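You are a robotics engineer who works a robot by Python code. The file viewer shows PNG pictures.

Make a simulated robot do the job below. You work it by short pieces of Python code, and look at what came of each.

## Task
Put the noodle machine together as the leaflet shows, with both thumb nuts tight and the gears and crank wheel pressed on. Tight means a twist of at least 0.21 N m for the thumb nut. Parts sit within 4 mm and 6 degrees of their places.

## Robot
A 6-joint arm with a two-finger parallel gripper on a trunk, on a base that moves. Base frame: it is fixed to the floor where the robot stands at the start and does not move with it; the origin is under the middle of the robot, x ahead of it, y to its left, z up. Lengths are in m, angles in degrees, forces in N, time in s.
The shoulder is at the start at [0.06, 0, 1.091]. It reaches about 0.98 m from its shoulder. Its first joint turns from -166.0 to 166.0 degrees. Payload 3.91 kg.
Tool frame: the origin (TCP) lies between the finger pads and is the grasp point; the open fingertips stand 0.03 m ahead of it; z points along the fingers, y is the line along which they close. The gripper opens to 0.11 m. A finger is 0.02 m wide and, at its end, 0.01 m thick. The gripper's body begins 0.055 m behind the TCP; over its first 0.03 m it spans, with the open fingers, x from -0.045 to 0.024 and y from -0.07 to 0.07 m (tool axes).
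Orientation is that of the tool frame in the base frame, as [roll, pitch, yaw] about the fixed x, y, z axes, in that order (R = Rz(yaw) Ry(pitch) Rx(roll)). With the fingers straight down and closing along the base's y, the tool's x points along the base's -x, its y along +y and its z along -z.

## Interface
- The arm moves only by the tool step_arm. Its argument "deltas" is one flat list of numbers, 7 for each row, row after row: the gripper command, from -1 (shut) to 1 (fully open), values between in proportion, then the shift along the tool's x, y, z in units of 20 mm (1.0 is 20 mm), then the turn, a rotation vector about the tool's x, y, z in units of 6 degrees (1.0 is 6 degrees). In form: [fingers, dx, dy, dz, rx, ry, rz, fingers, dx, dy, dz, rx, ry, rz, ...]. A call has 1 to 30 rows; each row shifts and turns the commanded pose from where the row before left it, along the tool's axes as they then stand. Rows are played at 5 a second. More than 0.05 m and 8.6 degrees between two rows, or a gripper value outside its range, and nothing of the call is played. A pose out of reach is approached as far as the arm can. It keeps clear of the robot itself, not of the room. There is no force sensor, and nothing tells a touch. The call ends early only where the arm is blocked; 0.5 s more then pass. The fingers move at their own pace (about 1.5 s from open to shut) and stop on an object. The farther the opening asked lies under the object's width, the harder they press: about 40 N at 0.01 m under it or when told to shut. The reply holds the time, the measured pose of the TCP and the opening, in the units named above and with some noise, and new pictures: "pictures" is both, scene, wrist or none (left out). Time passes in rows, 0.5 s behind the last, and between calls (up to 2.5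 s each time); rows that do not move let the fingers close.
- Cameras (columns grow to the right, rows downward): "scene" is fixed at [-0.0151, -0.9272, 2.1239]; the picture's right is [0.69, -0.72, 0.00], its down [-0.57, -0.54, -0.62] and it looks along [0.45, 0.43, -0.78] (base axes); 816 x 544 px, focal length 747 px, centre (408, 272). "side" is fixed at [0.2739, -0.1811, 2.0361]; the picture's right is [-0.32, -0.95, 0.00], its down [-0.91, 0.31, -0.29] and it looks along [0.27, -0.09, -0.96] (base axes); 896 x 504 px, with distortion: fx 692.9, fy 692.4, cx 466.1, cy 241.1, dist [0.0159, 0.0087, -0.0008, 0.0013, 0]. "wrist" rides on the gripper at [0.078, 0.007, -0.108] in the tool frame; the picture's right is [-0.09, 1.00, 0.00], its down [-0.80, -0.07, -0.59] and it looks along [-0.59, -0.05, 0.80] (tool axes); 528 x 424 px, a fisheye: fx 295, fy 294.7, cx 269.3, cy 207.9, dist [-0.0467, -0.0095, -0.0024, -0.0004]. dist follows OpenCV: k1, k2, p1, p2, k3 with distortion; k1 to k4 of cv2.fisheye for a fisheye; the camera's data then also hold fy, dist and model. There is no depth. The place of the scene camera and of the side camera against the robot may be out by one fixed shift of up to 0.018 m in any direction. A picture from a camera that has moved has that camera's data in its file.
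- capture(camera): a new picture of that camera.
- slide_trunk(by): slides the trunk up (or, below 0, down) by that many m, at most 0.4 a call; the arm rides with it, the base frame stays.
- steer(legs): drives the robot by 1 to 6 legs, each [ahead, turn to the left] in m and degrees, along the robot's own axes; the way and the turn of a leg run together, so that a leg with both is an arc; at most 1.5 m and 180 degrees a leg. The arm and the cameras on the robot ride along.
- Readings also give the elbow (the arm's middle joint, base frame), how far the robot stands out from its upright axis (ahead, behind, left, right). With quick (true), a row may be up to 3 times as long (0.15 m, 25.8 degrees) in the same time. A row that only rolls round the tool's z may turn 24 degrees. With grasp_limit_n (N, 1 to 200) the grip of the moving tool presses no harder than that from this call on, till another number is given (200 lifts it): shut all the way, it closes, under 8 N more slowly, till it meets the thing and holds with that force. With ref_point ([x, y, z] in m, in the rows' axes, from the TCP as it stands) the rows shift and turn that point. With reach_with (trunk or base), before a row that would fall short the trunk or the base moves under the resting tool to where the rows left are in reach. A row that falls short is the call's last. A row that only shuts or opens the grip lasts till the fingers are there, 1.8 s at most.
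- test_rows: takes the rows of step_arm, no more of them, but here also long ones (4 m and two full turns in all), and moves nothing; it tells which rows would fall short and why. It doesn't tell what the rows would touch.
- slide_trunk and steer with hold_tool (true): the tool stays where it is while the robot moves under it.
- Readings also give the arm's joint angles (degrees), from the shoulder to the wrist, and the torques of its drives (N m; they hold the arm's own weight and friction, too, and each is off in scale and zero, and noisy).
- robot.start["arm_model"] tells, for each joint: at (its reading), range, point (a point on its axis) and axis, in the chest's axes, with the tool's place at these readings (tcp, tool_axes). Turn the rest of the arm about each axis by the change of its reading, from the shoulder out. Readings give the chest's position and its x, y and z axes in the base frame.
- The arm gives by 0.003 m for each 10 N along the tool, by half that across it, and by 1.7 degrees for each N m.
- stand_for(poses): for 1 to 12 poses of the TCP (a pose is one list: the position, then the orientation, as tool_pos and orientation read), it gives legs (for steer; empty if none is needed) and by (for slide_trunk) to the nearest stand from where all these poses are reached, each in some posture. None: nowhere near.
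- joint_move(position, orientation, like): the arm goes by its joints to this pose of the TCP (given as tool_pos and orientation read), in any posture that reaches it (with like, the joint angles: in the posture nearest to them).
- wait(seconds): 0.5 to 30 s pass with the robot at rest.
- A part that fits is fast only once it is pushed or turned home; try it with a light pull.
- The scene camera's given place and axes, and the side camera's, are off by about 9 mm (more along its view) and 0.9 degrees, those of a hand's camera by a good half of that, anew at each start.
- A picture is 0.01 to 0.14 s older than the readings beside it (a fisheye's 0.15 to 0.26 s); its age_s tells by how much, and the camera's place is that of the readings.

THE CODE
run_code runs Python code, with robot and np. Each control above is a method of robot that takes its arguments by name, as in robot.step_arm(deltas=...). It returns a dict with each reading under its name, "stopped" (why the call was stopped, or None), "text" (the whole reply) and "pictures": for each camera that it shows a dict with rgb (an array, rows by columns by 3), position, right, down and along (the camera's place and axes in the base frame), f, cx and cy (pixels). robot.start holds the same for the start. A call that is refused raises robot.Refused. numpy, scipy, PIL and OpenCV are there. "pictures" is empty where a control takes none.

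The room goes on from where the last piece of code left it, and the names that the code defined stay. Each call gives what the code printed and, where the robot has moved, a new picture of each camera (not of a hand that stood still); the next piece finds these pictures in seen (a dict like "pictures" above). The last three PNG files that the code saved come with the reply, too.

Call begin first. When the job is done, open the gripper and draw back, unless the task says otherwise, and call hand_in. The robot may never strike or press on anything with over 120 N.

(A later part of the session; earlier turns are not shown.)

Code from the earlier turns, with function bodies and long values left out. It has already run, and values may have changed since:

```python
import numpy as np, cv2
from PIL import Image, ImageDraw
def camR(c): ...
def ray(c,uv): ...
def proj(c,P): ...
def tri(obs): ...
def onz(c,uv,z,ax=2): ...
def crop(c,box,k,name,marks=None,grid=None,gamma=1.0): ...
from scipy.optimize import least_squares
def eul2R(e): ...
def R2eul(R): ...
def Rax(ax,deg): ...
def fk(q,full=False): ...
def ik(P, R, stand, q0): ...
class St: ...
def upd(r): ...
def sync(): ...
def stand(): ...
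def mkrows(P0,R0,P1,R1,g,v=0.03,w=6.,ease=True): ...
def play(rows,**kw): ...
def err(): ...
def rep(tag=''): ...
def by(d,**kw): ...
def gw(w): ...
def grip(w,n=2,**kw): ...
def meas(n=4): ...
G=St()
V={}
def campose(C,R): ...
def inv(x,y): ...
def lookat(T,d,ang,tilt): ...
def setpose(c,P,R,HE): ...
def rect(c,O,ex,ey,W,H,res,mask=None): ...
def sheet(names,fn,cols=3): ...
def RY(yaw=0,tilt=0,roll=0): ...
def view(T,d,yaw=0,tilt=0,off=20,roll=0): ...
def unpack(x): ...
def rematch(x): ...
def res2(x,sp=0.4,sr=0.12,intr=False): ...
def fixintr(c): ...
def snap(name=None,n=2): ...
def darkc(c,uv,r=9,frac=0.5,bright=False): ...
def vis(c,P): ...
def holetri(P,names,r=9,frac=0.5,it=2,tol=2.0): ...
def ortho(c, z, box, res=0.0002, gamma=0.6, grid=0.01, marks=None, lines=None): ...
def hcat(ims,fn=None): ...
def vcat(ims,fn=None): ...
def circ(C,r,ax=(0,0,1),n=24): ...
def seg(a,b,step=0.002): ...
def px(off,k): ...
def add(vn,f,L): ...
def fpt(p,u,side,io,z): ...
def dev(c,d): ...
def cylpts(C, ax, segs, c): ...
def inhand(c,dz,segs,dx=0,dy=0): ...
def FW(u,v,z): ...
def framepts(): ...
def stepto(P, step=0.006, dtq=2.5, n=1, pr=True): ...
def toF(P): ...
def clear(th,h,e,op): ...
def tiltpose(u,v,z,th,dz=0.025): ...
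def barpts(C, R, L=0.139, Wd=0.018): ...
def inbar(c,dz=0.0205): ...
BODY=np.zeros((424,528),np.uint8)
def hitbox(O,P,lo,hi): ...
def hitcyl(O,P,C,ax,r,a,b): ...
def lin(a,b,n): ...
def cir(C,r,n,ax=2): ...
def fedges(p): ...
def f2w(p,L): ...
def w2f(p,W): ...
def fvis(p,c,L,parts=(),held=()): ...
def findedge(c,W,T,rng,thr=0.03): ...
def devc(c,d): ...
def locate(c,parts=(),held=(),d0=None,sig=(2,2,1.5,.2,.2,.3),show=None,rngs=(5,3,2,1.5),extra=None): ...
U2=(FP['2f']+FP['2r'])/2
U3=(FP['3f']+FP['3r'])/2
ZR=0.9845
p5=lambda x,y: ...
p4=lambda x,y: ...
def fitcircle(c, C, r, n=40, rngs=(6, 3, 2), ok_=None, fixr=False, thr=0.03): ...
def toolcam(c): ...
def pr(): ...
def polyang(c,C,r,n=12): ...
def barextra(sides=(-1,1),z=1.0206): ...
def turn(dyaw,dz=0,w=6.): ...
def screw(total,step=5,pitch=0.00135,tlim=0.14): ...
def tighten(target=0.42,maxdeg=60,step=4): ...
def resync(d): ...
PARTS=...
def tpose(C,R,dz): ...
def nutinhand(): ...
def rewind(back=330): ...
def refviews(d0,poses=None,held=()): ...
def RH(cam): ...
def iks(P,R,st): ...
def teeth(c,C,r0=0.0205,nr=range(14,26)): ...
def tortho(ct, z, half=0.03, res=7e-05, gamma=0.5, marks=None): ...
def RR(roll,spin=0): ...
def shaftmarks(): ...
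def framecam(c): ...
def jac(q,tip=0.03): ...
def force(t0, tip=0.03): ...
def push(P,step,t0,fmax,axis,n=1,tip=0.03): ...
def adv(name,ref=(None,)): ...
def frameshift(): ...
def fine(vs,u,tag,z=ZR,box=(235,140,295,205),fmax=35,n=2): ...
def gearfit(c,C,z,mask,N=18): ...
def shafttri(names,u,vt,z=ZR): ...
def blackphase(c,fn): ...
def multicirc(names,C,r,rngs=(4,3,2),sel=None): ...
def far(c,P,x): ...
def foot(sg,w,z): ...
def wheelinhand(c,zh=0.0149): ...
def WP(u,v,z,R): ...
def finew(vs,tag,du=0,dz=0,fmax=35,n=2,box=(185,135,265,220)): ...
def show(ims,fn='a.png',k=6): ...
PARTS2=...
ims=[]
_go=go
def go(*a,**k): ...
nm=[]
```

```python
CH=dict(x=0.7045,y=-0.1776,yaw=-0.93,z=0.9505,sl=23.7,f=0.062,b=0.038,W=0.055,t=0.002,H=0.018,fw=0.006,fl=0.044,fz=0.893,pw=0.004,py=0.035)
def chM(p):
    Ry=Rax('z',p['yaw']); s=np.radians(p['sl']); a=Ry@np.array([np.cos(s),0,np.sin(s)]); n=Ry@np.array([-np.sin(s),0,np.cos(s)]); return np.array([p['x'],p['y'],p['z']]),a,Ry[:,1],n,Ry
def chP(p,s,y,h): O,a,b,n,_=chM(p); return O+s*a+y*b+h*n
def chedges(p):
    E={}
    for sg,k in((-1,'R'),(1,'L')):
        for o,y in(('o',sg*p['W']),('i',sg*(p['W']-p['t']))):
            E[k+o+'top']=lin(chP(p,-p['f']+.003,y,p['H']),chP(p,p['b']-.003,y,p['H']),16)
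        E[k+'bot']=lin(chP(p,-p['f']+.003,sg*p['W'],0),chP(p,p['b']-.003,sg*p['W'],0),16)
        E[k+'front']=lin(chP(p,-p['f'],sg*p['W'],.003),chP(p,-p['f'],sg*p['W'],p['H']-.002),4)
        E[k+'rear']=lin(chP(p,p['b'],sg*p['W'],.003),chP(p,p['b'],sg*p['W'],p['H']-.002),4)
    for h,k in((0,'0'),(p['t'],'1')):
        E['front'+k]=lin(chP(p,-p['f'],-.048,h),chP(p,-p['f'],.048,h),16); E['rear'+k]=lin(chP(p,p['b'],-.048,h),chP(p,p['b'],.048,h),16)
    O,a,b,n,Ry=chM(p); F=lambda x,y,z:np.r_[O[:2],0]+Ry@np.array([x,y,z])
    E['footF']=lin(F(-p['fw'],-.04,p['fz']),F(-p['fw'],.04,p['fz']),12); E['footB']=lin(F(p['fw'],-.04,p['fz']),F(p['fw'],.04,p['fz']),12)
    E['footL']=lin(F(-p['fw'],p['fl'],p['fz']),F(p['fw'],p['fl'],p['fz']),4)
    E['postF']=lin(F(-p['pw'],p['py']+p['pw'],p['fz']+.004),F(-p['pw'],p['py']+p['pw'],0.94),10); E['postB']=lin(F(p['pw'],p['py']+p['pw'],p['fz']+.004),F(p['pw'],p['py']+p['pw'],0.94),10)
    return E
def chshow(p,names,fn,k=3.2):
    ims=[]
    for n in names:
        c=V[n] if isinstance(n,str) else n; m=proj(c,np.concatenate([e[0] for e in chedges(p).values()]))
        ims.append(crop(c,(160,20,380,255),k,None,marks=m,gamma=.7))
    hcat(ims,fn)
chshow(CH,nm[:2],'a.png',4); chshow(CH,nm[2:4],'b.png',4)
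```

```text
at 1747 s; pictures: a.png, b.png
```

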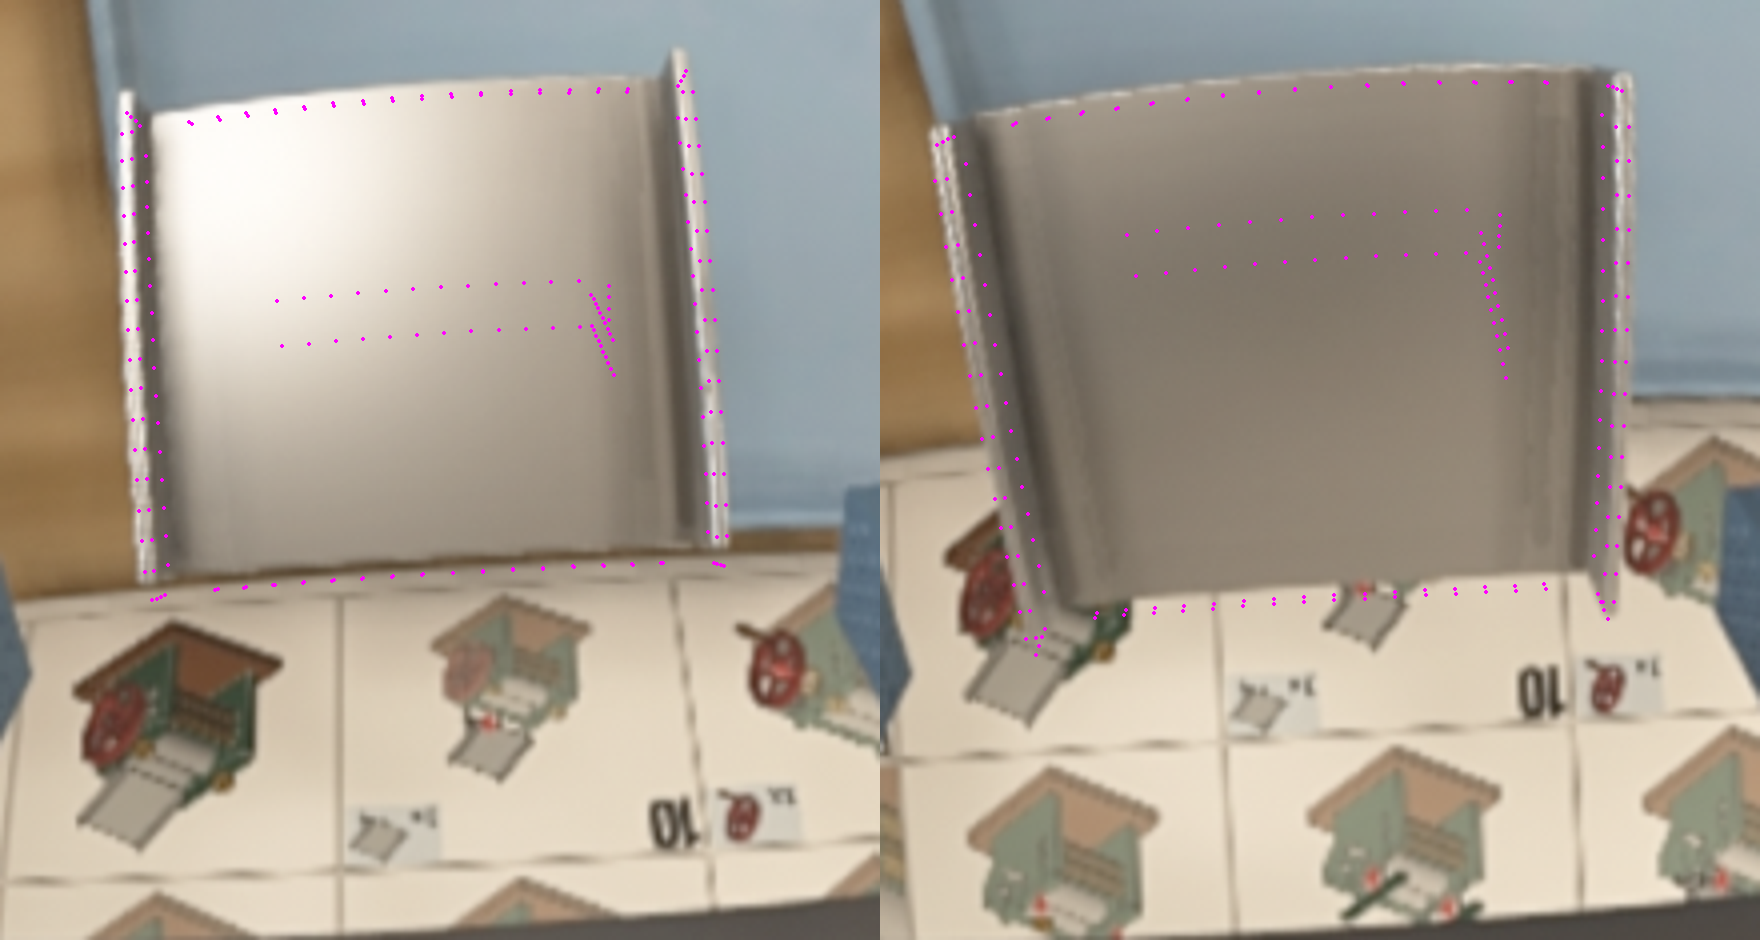

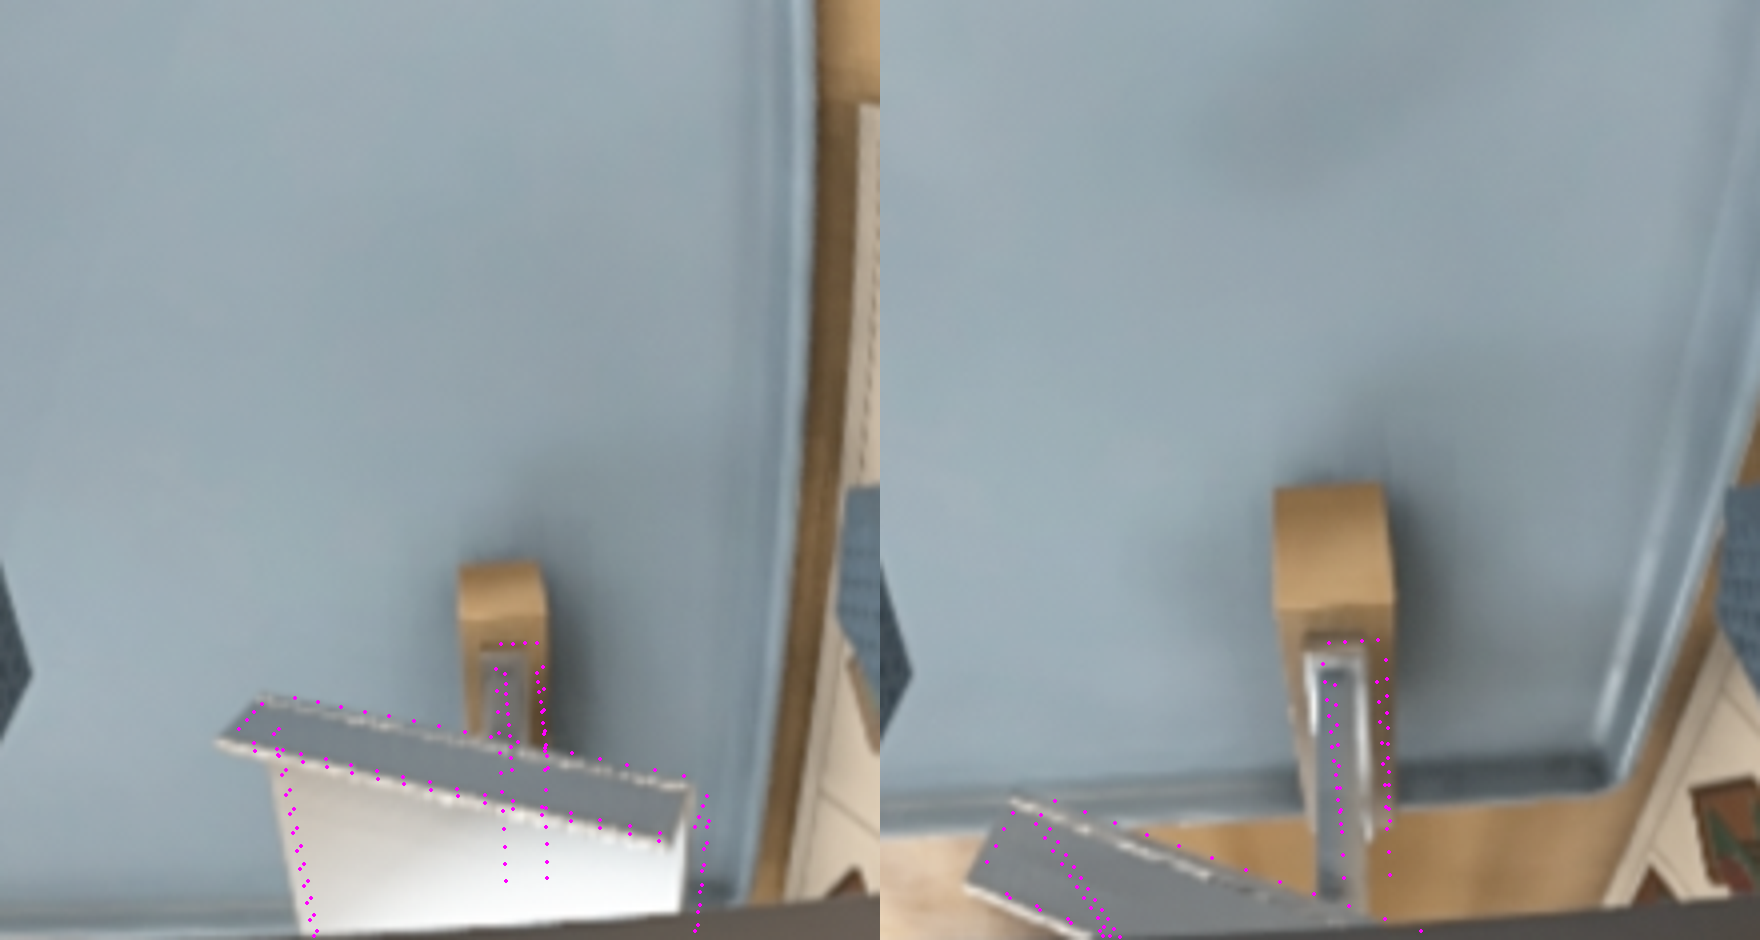

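```python
CH.update(x=0.7008,z=0.9498,y=-0.1775)
use={'ch0':['Rotop','Lotop','Ritop','Litop','front1','rear1'],'ch1':['Rotop','Lotop','front0','rear1'],'ch2':['Lbot','Lotop','Lfront','Lrear','front0','rear0'],'ch3':['Lbot','Lotop','Lfront','postF','postB','footF','footB'],'ch4':['postF','postB','footF','footB']}
def chfit(p,use,keys,rngs=(3,2,1.5),prior=None):
    p=dict(p); sc={k:(1 if k in('yaw','sl') else 0.001) for k in keys}; x0=np.array([p[k]/sc[k] for k in keys])
    for rng in rngs:
        E=chedges(p); obs=[]
        for n,es in use.items():
            c=V[n]
            for e in es:
                P,T=E[e]; uv=proj(c,P); vis=(uv[:,0]>4)&(uv[:,0]<523)&(uv[:,1]>4)&(uv[:,1]<419); vis[vis]=BODY[uv[vis,1].astype(int),uv[vis,0].astype(int)]>0
                if vis.sum()<2: continue
                q,nn,ok,w=findedge(c,P,T,rng); m=ok&vis; obs.append((c,e,m,q[m],nn[m],w[m]))
        def fn(x):
            pp=dict(p); pp.update({k:v*sc[k] for k,v in zip(keys,x)}); E=chedges(pp)
            return np.concatenate([((proj(c,E[e][0][m]).reshape(-1,2)-q)*nn).sum(1)*w/0.5 for c,e,m,q,nn,w in obs if m.any()]+[(x-x0)/2])
        so=least_squares(fn,[p[k]/sc[k] for k in keys],loss='cauchy'); p.update({k:v*sc[k] for k,v in zip(keys,so.x)})
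    sd=np.sqrt(np.diag(np.linalg.inv(so.jac.T@so.jac)))
    print({k:(round(p[k],4),round(s,2)) for k,s in zip(keys,sd)},np.median(abs(so.fun)).round(2))
    return p
CH=chfit(CH,use,['x','y','yaw','z','sl','f','b','W','H','fw','pw','t'])
chshow(CH,nm[:2],'a.png',4); chshow(CH,nm[2:5],'b.png',2.9)
```

```text
{'x': (np.float64(0.7002), np.float64(0.1)), 'y': (np.float64(-0.1783), np.float64(0.08)), 'yaw': (np.float64(-0.9122), np.float64(0.1)), 'z': (np.float64(0.9485), np.float64(0.16)), 'sl': (np.float64(24.0552), np.float64(0.22)), 'f': (np.float64(0.0604), np.float64(0.15)), 'b': (np.float64(0.0393), np.float64(0.18)), 'W': (np.float64(0.0542), np.float64(0.08)), 'H': (np.float64(0.0178), np.float64(0.22)), 'fw': (np.float64(0.006), np.float64(0.13)), 'pw': (np.float64(0.0039), np.float64(0.12)), 't': (np.float64(0.002), np.float64(0.13))} 0.69
at 1747 s; pictures: a.png, b.png
```

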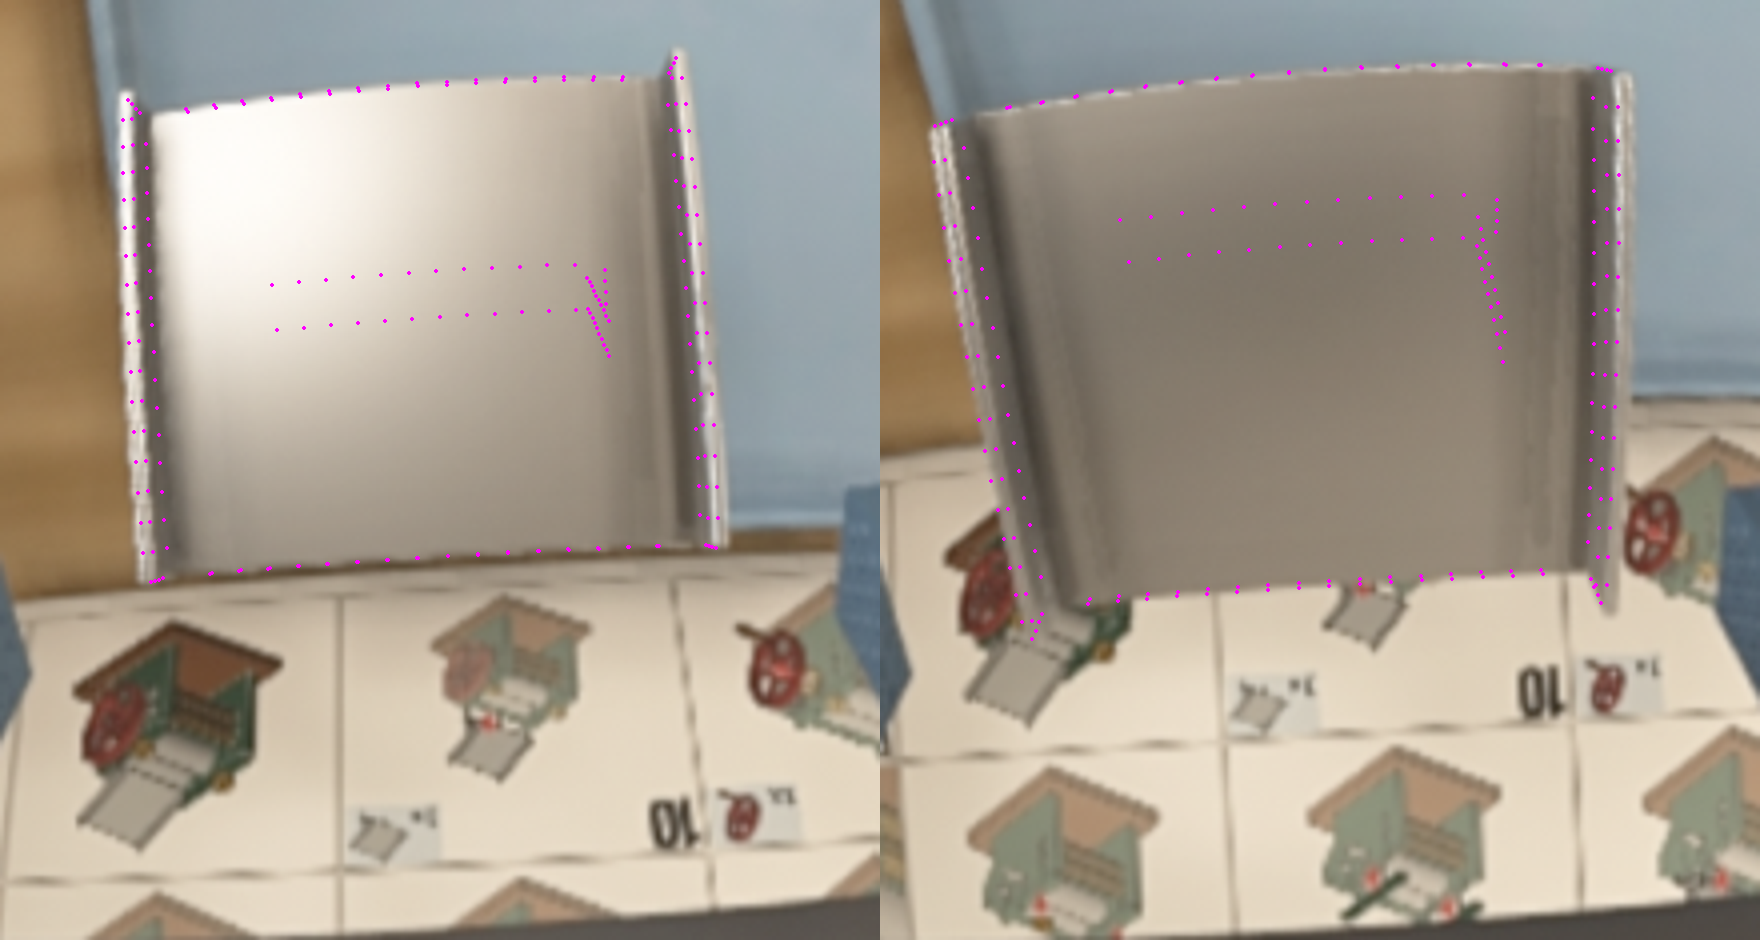

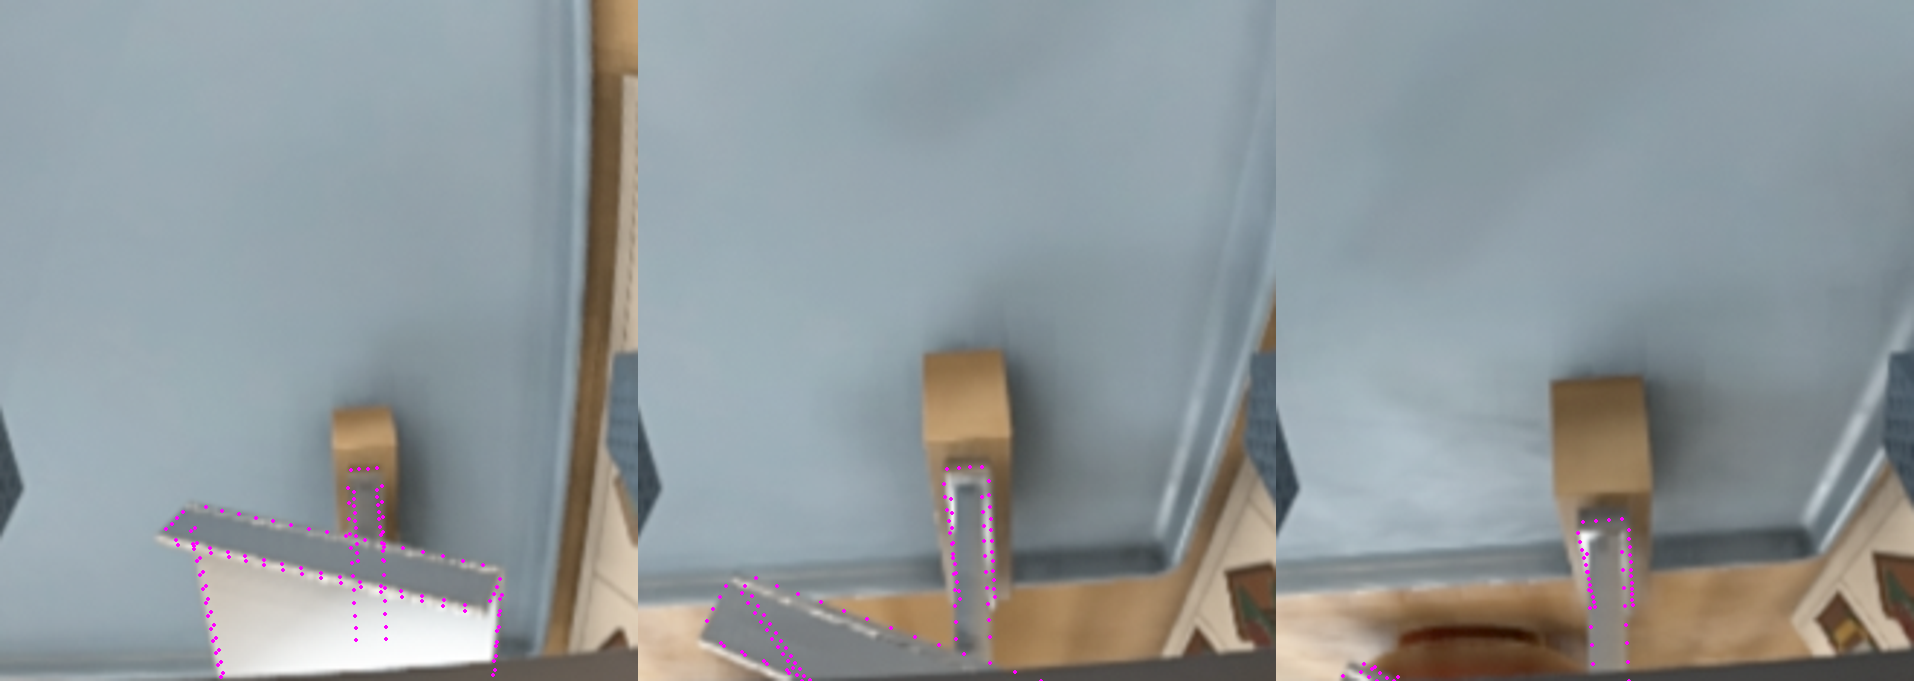

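```python
CH.update(W=0.0556,y=-0.1775,t=0.0027)
use2=dict(use); use2['ch0']=['Rotop','Lotop','Ritop','front1','rear1']
CH=chfit(CH,use2,['x','y','yaw','z','sl','f','b','W','H','fw','pw','t'],rngs=(1.5,1.2,1.2))
Rc=RY(-0.92,24); O,a_,b_,n_,_=chM(CH); print(Rc[:,2],n_)
Pc=chP(CH,0.001,-(CH['W']-CH['t']/2),0.0347); print(Pc)
for dz in (0,0.1,0.2): print(ik(Pc+[0,0,dz],Rc,stand(),[-85,25,0,105,0,25,0]))
for by_ in (-0.60,-0.66,-0.72):
    print(by_,ik(FW(0.069,-0.054,1.074)+[-0.014,0,0],Rc,(0.105,by_,-91,1.091),[-85,25,0,105,0,25,0]))
```

```text
{'x': (np.float64(0.7002), np.float64(0.09)), 'y': (np.float64(-0.1777), np.float64(0.09)), 'yaw': (np.float64(-0.7487), np.float64(0.1)), 'z': (np.float64(0.9489), np.float64(0.18)), 'sl': (np.float64(24.388), np.float64(0.22)), 'f': (np.float64(0.0606), np.float64(0.15)), 'b': (np.float64(0.039), np.float64(0.18)), 'W': (np.float64(0.0545), np.float64(0.07)), 'H': (np.float64(0.0185), np.float64(0.2)), 'fw': (np.float64(0.006), np.float64(0.13)), 'pw': (np.float64(0.0039), np.float64(0.12)), 't': (np.float64(0.002), np.float64(0.15))} 0.51
[ 0.4067 -0.0065 -0.9135] [-0.4129  0.0054  0.9108]
[ 0.6861 -0.231   0.9809]
(array([-80.9298,  29.1133,   0.    , 109.8184,  12.7598,  17.7826, -20.9117]), np.float64(2.502033845969932e-11))
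(array([-80.9292,  20.5951,   0.    , 104.9218,   7.5227,  31.0031, -15.2014]), np.float64(3.514121838085746e-13))
(array([-80.9289,  15.1148,   0.    ,  96.2111,   5.4606,  45.106 , -12.6035]), np.float64(2.879838285626121e-13))
-0.6 (array([-79.1211,  25.4259,   0.    ,  98.4687,   8.2074,  32.7687, -16.9519]), np.float64(4.685047595376003e-13))
-0.66 (array([-85.5416,  24.2888,   0.    , 100.3094,   3.5232,  31.5224,  -7.157 ]), np.float64(2.465760878989208e-13))
-0.72 (array([-92.1019,  24.003 ,   0.    , 100.7689,  -1.591 ,  31.2562,   3.2023]), np.float64(3.884341938766677e-13))
at 1747 s; pictures: none, as the robot has not moved
```

```python
go([0.70,-0.055,0.96],RY(-90,25),v=0.015); go([0.69,-0.05,1.06],RY(-90,0),w=6); go([0.67,-0.12,1.08],RY(0),w=8)
grip(0.016,n=5)
go(Pc-Rc[:,2]*0.08,Rc,v=0.02,w=5); go(Pc-Rc[:,2]*0.025,v=0.008); meas(2); pr(); c=snap('chpre',3)
m=proj(c,np.concatenate([e[0] for e in chedges(CH).values()]))
a=crop(c,(200,40,470,255),4,'a.png',marks=m,gamma=.7)
ct=toolcam(c); zt=((chP(CH,0,0,CH['H'])-G.P)@G.R)[2]; print('wall top tool z',zt)
im=rect(ct,[0.07,-0.015,zt],[0,1,0],[-1,0,0],0.03,0.12,0.0001); im=Image.fromarray(im); d=ImageDraw.Draw(im)
for yy in range(0,1200,20): d.point([(150,yy),(150,yy+1)],fill=(255,0,255))
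im.rotate(90,expand=True).save('b.png')
```

```text
[ 0.6759 -0.2308  1.0037] e [ 0.4  0.7 -0.9] a [-0.3  0.2  0.2] tq [  1.56 -15.73  -7.24   0.21  -0.32   0.  ] w 0.0162
wall top tool z 0.041097054953953015
at 1763 s; pictures: scene, wrist, side, a.png, b.png
```

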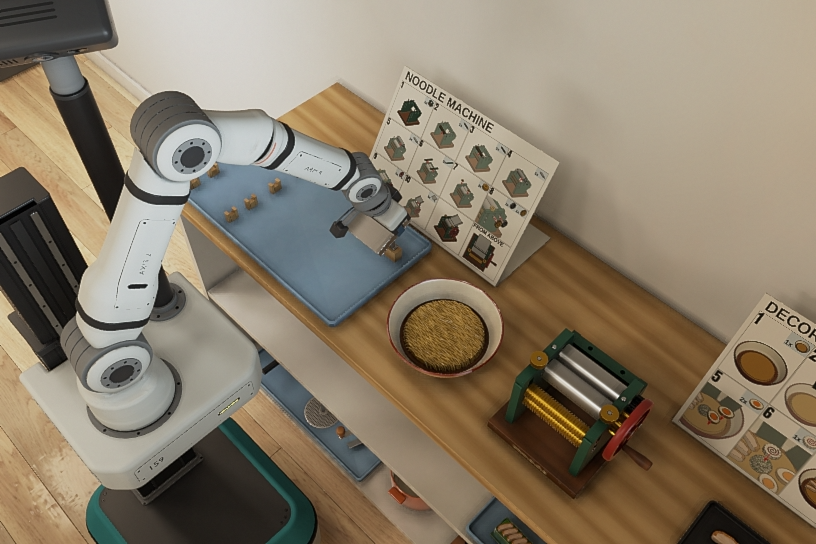

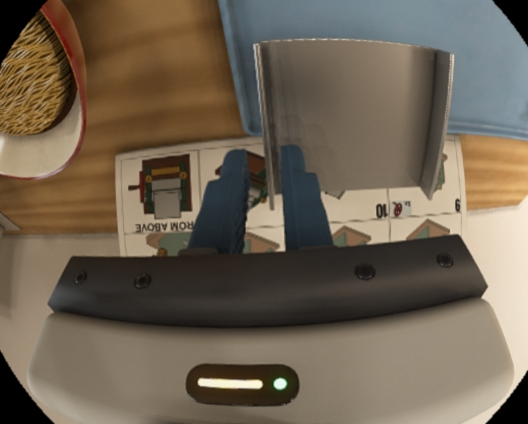

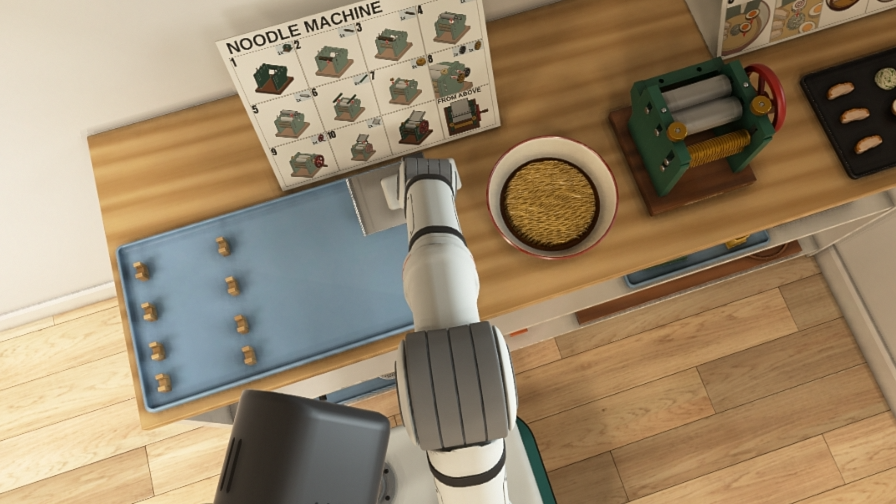

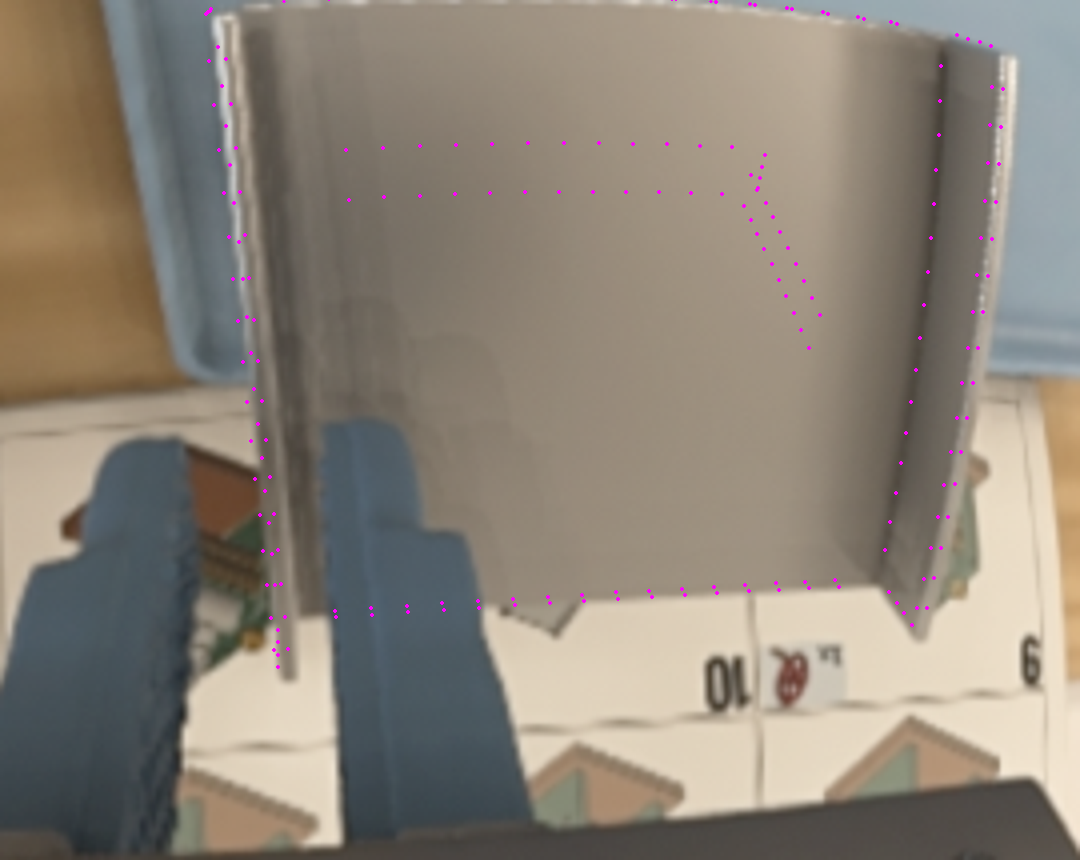

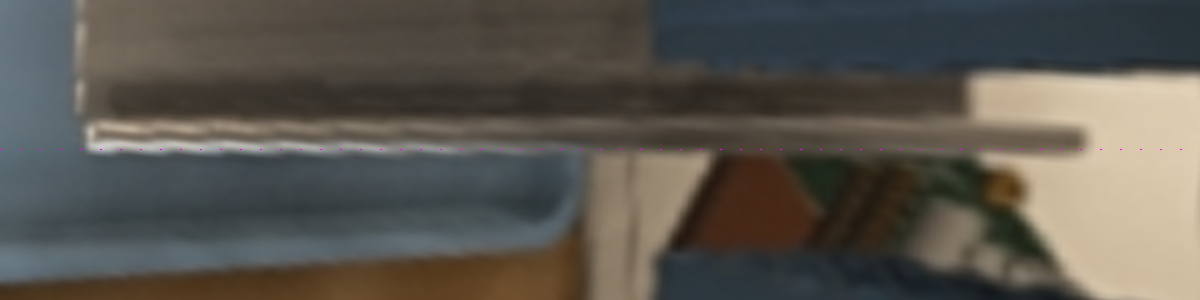

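```python
Pc=Pc+Rc[:,1]*0.0012
go(Pc-Rc[:,2]*0.015,v=0.004)
ok=stepto(Pc,step=0.003,dtq=1.8)
if ok:
    meas(2); tc0=G.tq.copy(); c0=snap('chg0',3)
    grip(0.007,n=4); grip(0.0035,n=4); meas(1); pr()
    play([[-1,0,0,0,0,0,0]]*5); meas(2); pr(); print(force(tc0).round(1)); c1=snap('chg1',3)
    hcat([crop(x,(220,30,490,255),3.3,None,gamma=.7) for x in (c0,c1)],'a.png')
```

```text
[ 0.6813 -0.2297  0.9918] e [-0.4 -0.1 -0.9] a [-0.3  0.2  0.2] tq [  1.66 -16.4   -6.96   0.2   -0.33   0.03] w 0.0162
[ 0.6825 -0.2297  0.9891] e [-0.1  0.5 -0.6] a [-0.3  0.2  0.2] tq [  1.84 -16.39  -7.2    0.24  -0.32   0.  ] w 0.0162
[ 0.6837 -0.2297  0.9864] e [ 0.4  0.4 -0.8] a [-0.3  0.2  0.2] tq [  1.48 -16.78  -6.91   0.21  -0.32   0.01] w 0.0162
[ 0.6849 -0.2297  0.9836] e [ 1.8  0.  -1.7] a [-0.3  0.2  0.2] tq [  1.79 -16.13  -7.04   0.17  -0.31   0.06] w 0.0162
[ 0.6861 -0.2298  0.9809] e [ 0.7  1.3 -0.1] a [-0.3  0.2  0.2] tq [  1.55 -16.3   -7.38   0.2   -0.36   0.01] w 0.0162
[ 0.6861 -0.2298  0.9809] e [0.8 1.1 0.1] a [ 0.1 -0.3  0.2] tq [  1.76 -16.49  -6.76   0.23  -0.32   0.02] w 0.0039
[ 0.6861 -0.2298  0.9809] e [0.9 1.1 0. ] a [ 0.1 -0.3  0.2] tq [  1.8  -16.45  -6.82   0.18  -0.26  -0.02] w 0.0021
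[-0.5 -0.2  0.1]
at 1777 s; pictures: scene, wrist, side, a.png
```

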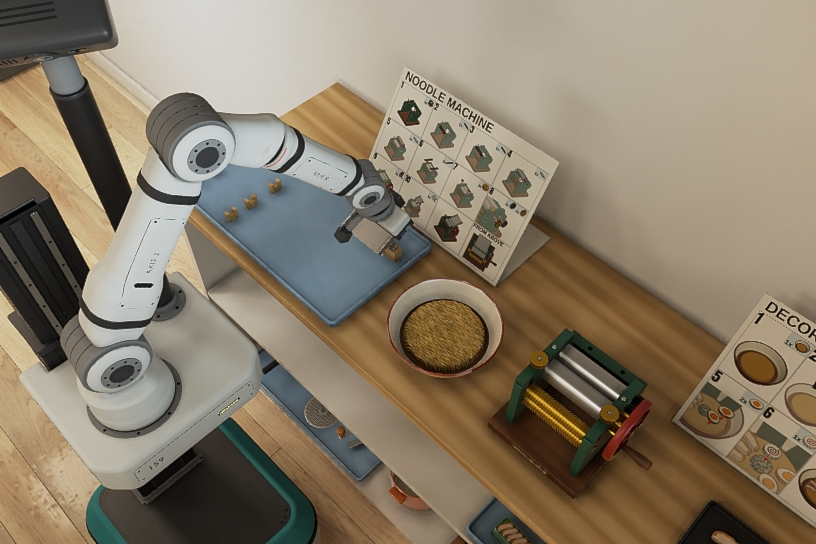

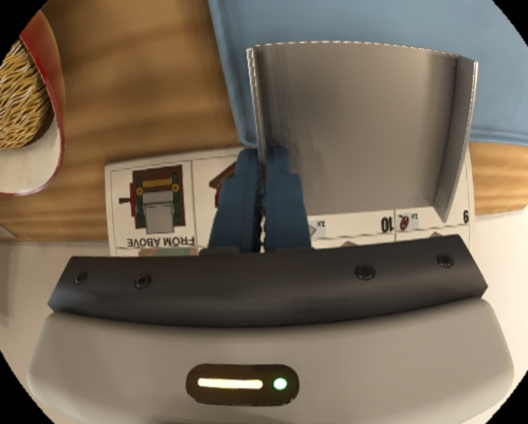

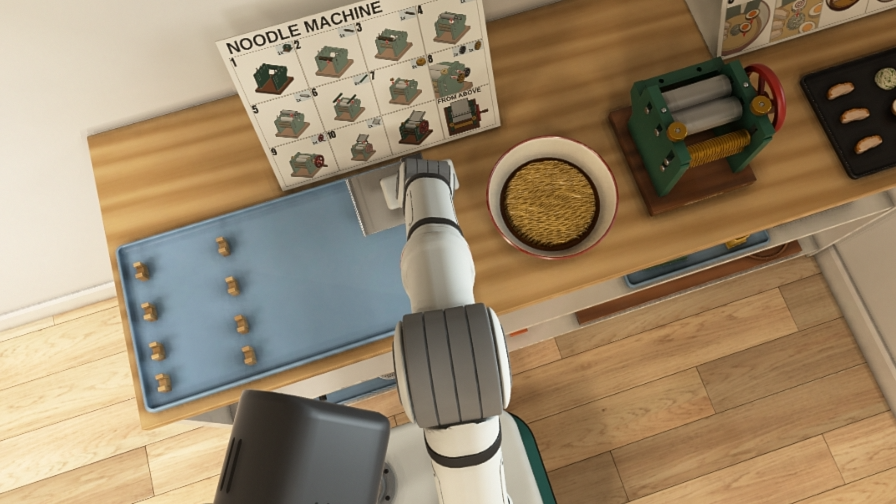

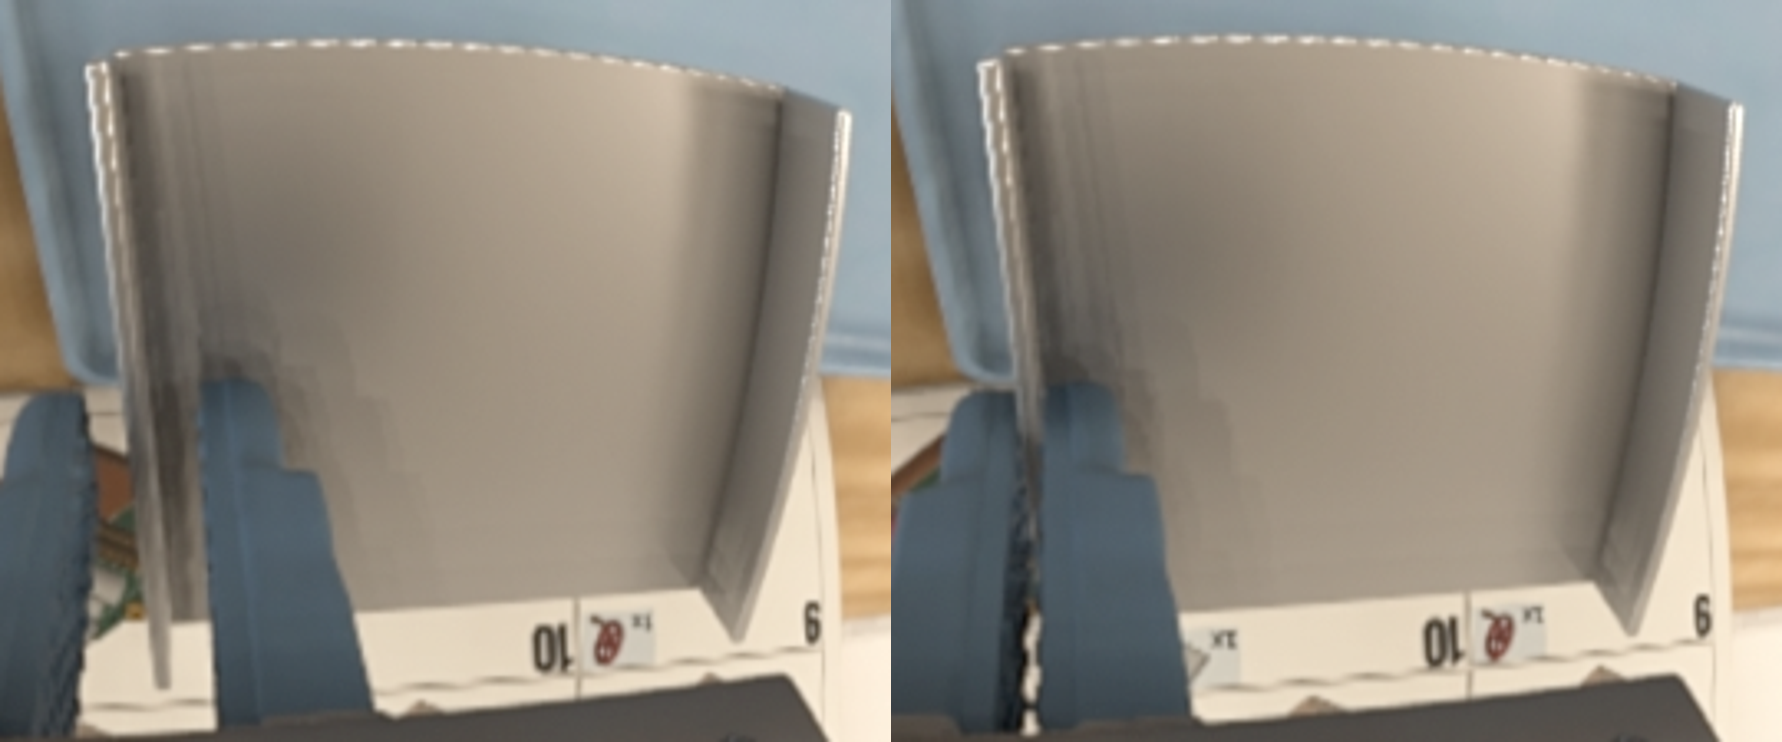

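```python
t0=G.tq.copy(); P0=G.P.copy()
for dz in (0.002,0.004,0.007,0.010,0.014,0.018,0.022,0.028,0.04):
    go(P0+[0,0,dz],v=0.002 if dz<0.03 else 0.005); meas(1); F=force(t0); print(dz,F.round(1),G.w,err()[1].round(1))
    if F[2]>9: break
c2=snap('chup',3)
hcat([crop(x,(220,30,490,255),3.3,None,gamma=.7) for x in (V['chg1'],c2)],'a.png')
s=robot.capture(camera='scene')['pictures']['scene']; crop(s,(330,170,450,280),8,'b.png',gamma=.8)
```

```text
0.002 [0.3 0.8 2.5] 0.0021 [-0.1 -0.1  0.2]
0.004 [-1.9 -0.1  3.2] 0.0021 [-0.  -0.2  0.1]
0.007 [0.3 0.3 1.9] 0.0021 [-0.2 -0.1  0.1]
0.01 [0.8 0.3 1.6] 0.0021 [-0.2 -0.1  0.1]
0.014 [0.7 0.4 1.5] 0.0021 [-0.2 -0.1  0.1]
0.018 [0.8 0.6 1.7] 0.0021 [-0.2 -0.1  0.1]
0.022 [0.7 0.6 1.8] 0.0021 [-0.2 -0.1  0.1]
0.028 [1.  0.7 1.2] 0.0021 [-0.2 -0.2  0.1]
0.04 [1.  0.3 1.4] 0.0021 [-0.2 -0.1  0.1]
at 1789 s; pictures: scene, wrist, side, a.png, b.png
```

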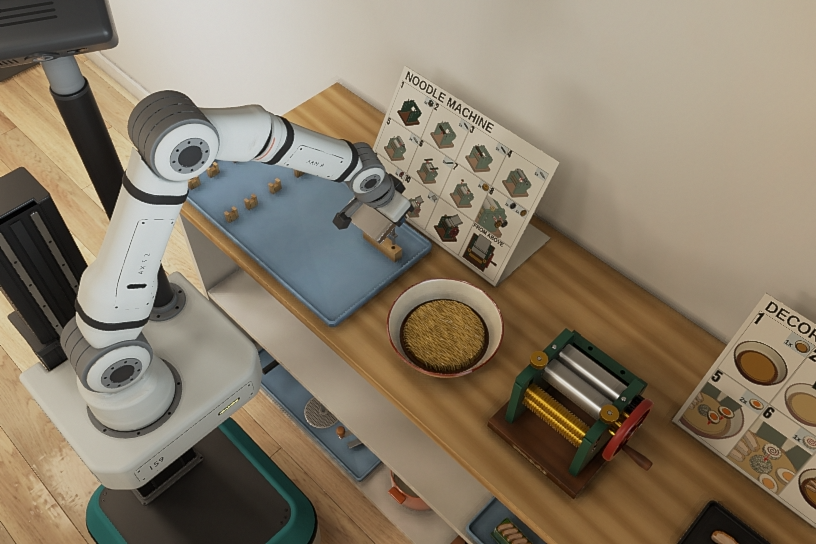

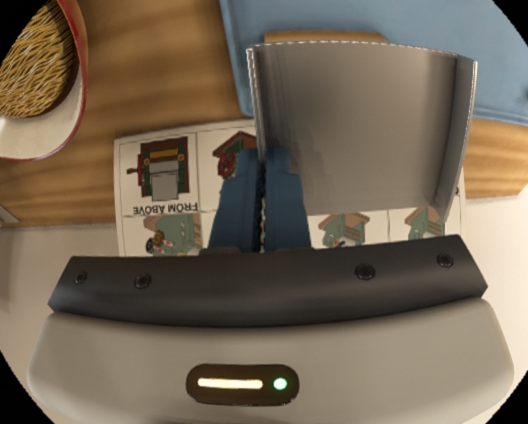

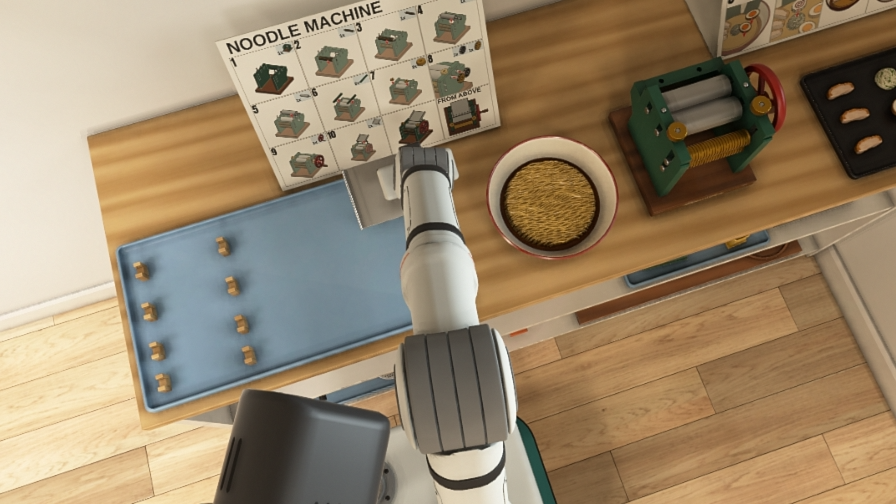

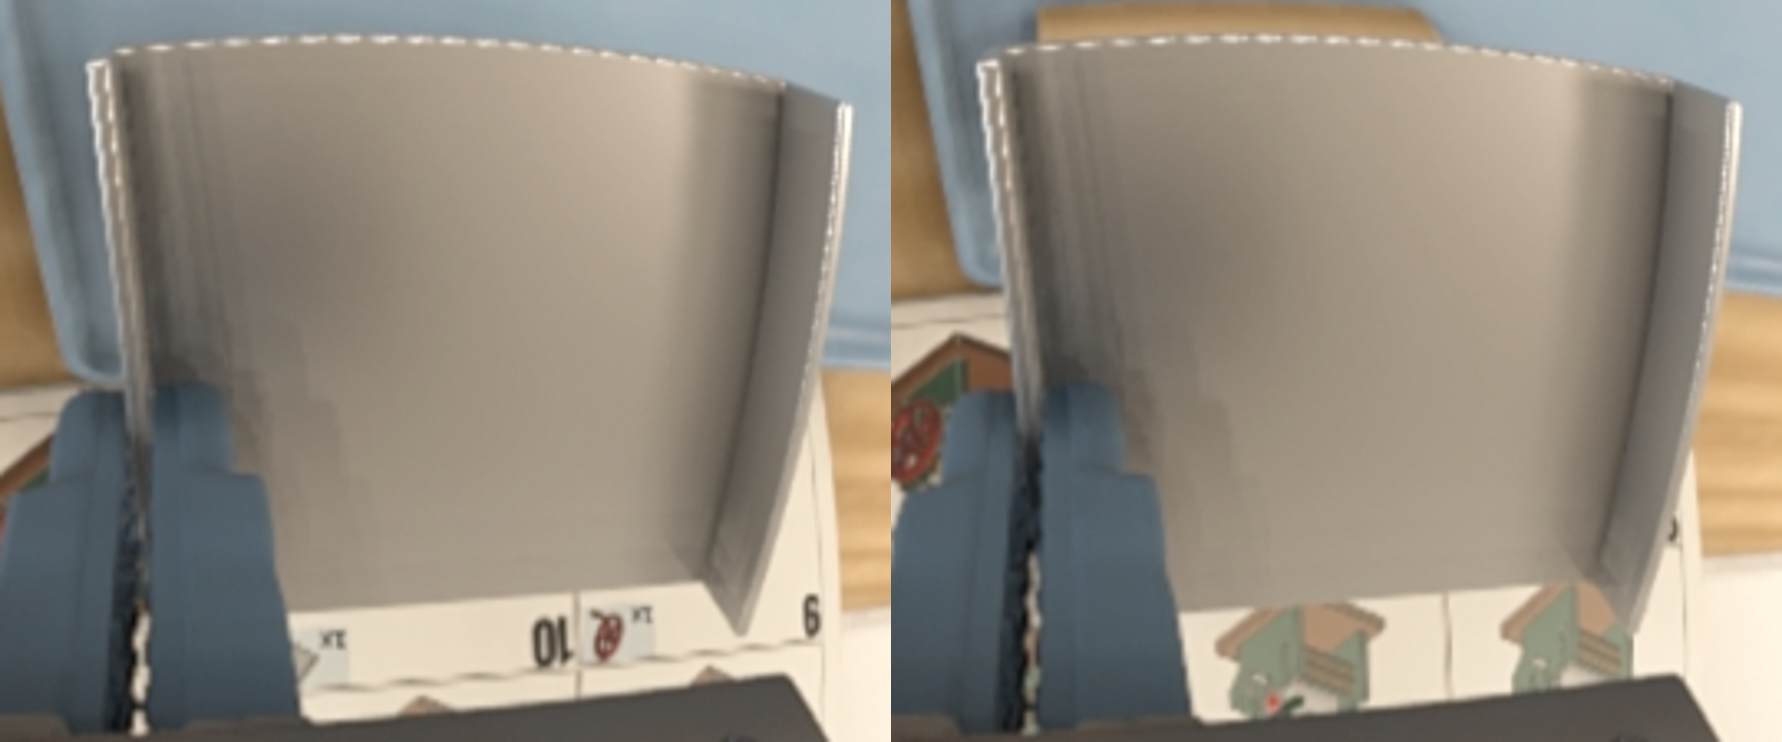

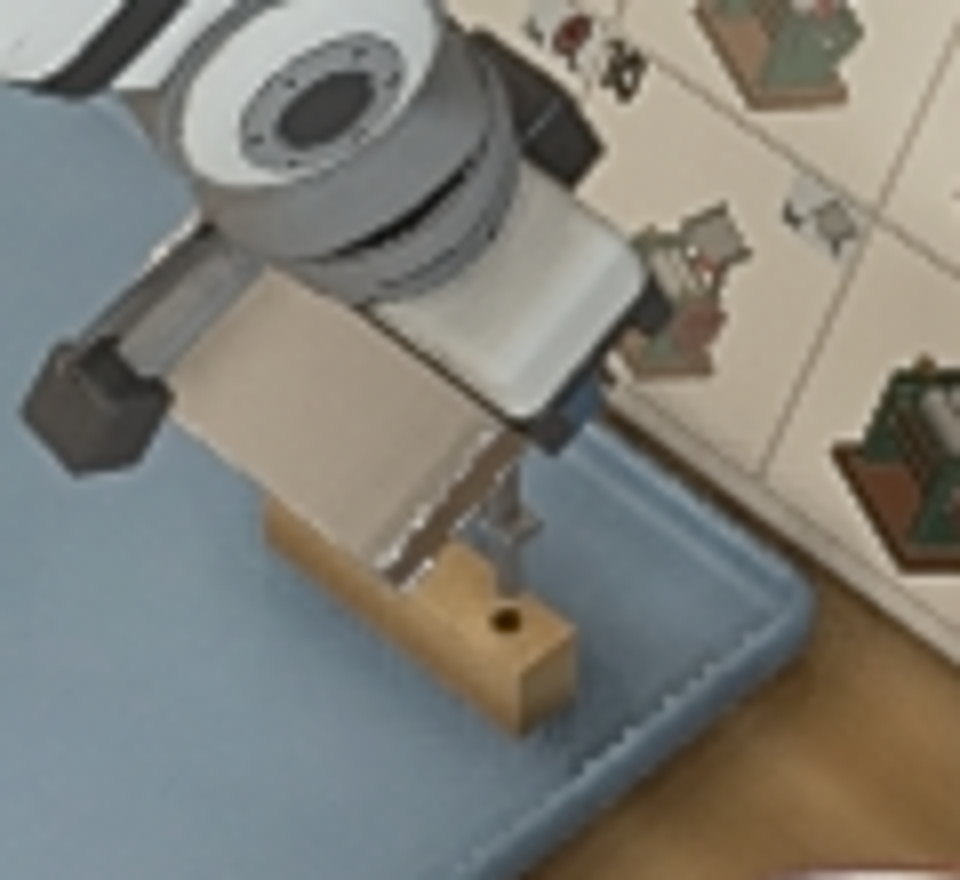

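```python
CP0=P0.copy(); CR0=G.R.copy(); names=[]
for i,dd in enumerate([(0,0,0.085),(-0.03,0.11,0.045),(0.0,0.11,0.045),(0.0,0.13,0.08),(0.01,0.05,0.075)]):
    go(CP0+dd,v=0.015); meas(2); c=snap('blk%d'%i,3); names.append('blk%d'%i); pr()
O,a_,b_,n_,Ry_=chM(CH); H0=[np.r_[O[:2],0.887]+Ry_[:,1]*s for s in (-0.035,0.035)]
ims=[]
for n in names:
    c=V[n]; m=proj(c,H0); cx,cy=m.mean(0); ims.append(crop(c,(cx-75,max(cy-35,0),cx+75,max(cy-35,0)+70),4,None,marks=m,gamma=.7))
show(ims,k=3)
```

```text
[ 0.6861 -0.2298  1.0659] e [ 0.3 -1.3 -1.3] a [-0.2 -0.1  0.1] tq [  1.62 -16.29  -9.13   0.36  -0.54   0.12] w 0.0021
[ 0.6561 -0.1198  1.0259] e [ 0.3  0.5 -1.5] a [-0.1  0.1  0.1] tq [  1.61 -15.48  -8.3    0.22  -0.58   0.08] w 0.0021
[ 0.6861 -0.1198  1.0259] e [ 1.1 -0.1 -0.1] a [-0.1  0.1  0.1] tq [  1.52 -16.99  -8.4    0.22  -0.55   0.08] w 0.0021
[ 0.6861 -0.0998  1.0609] e [ 0.1 -0.  -2.4] a [-0.1  0.1  0.1] tq [  1.7  -15.97  -8.96   0.2   -0.59   0.08] w 0.0021
[ 0.6961 -0.1798  1.0559] e [-0.6  0.1 -0.9] a [-0.1  0.1  0.1] tq [  1.44 -16.64  -9.01   0.26  -0.55   0.12] w 0.0021
at 1803 s; pictures: scene, wrist, side, a.png
```

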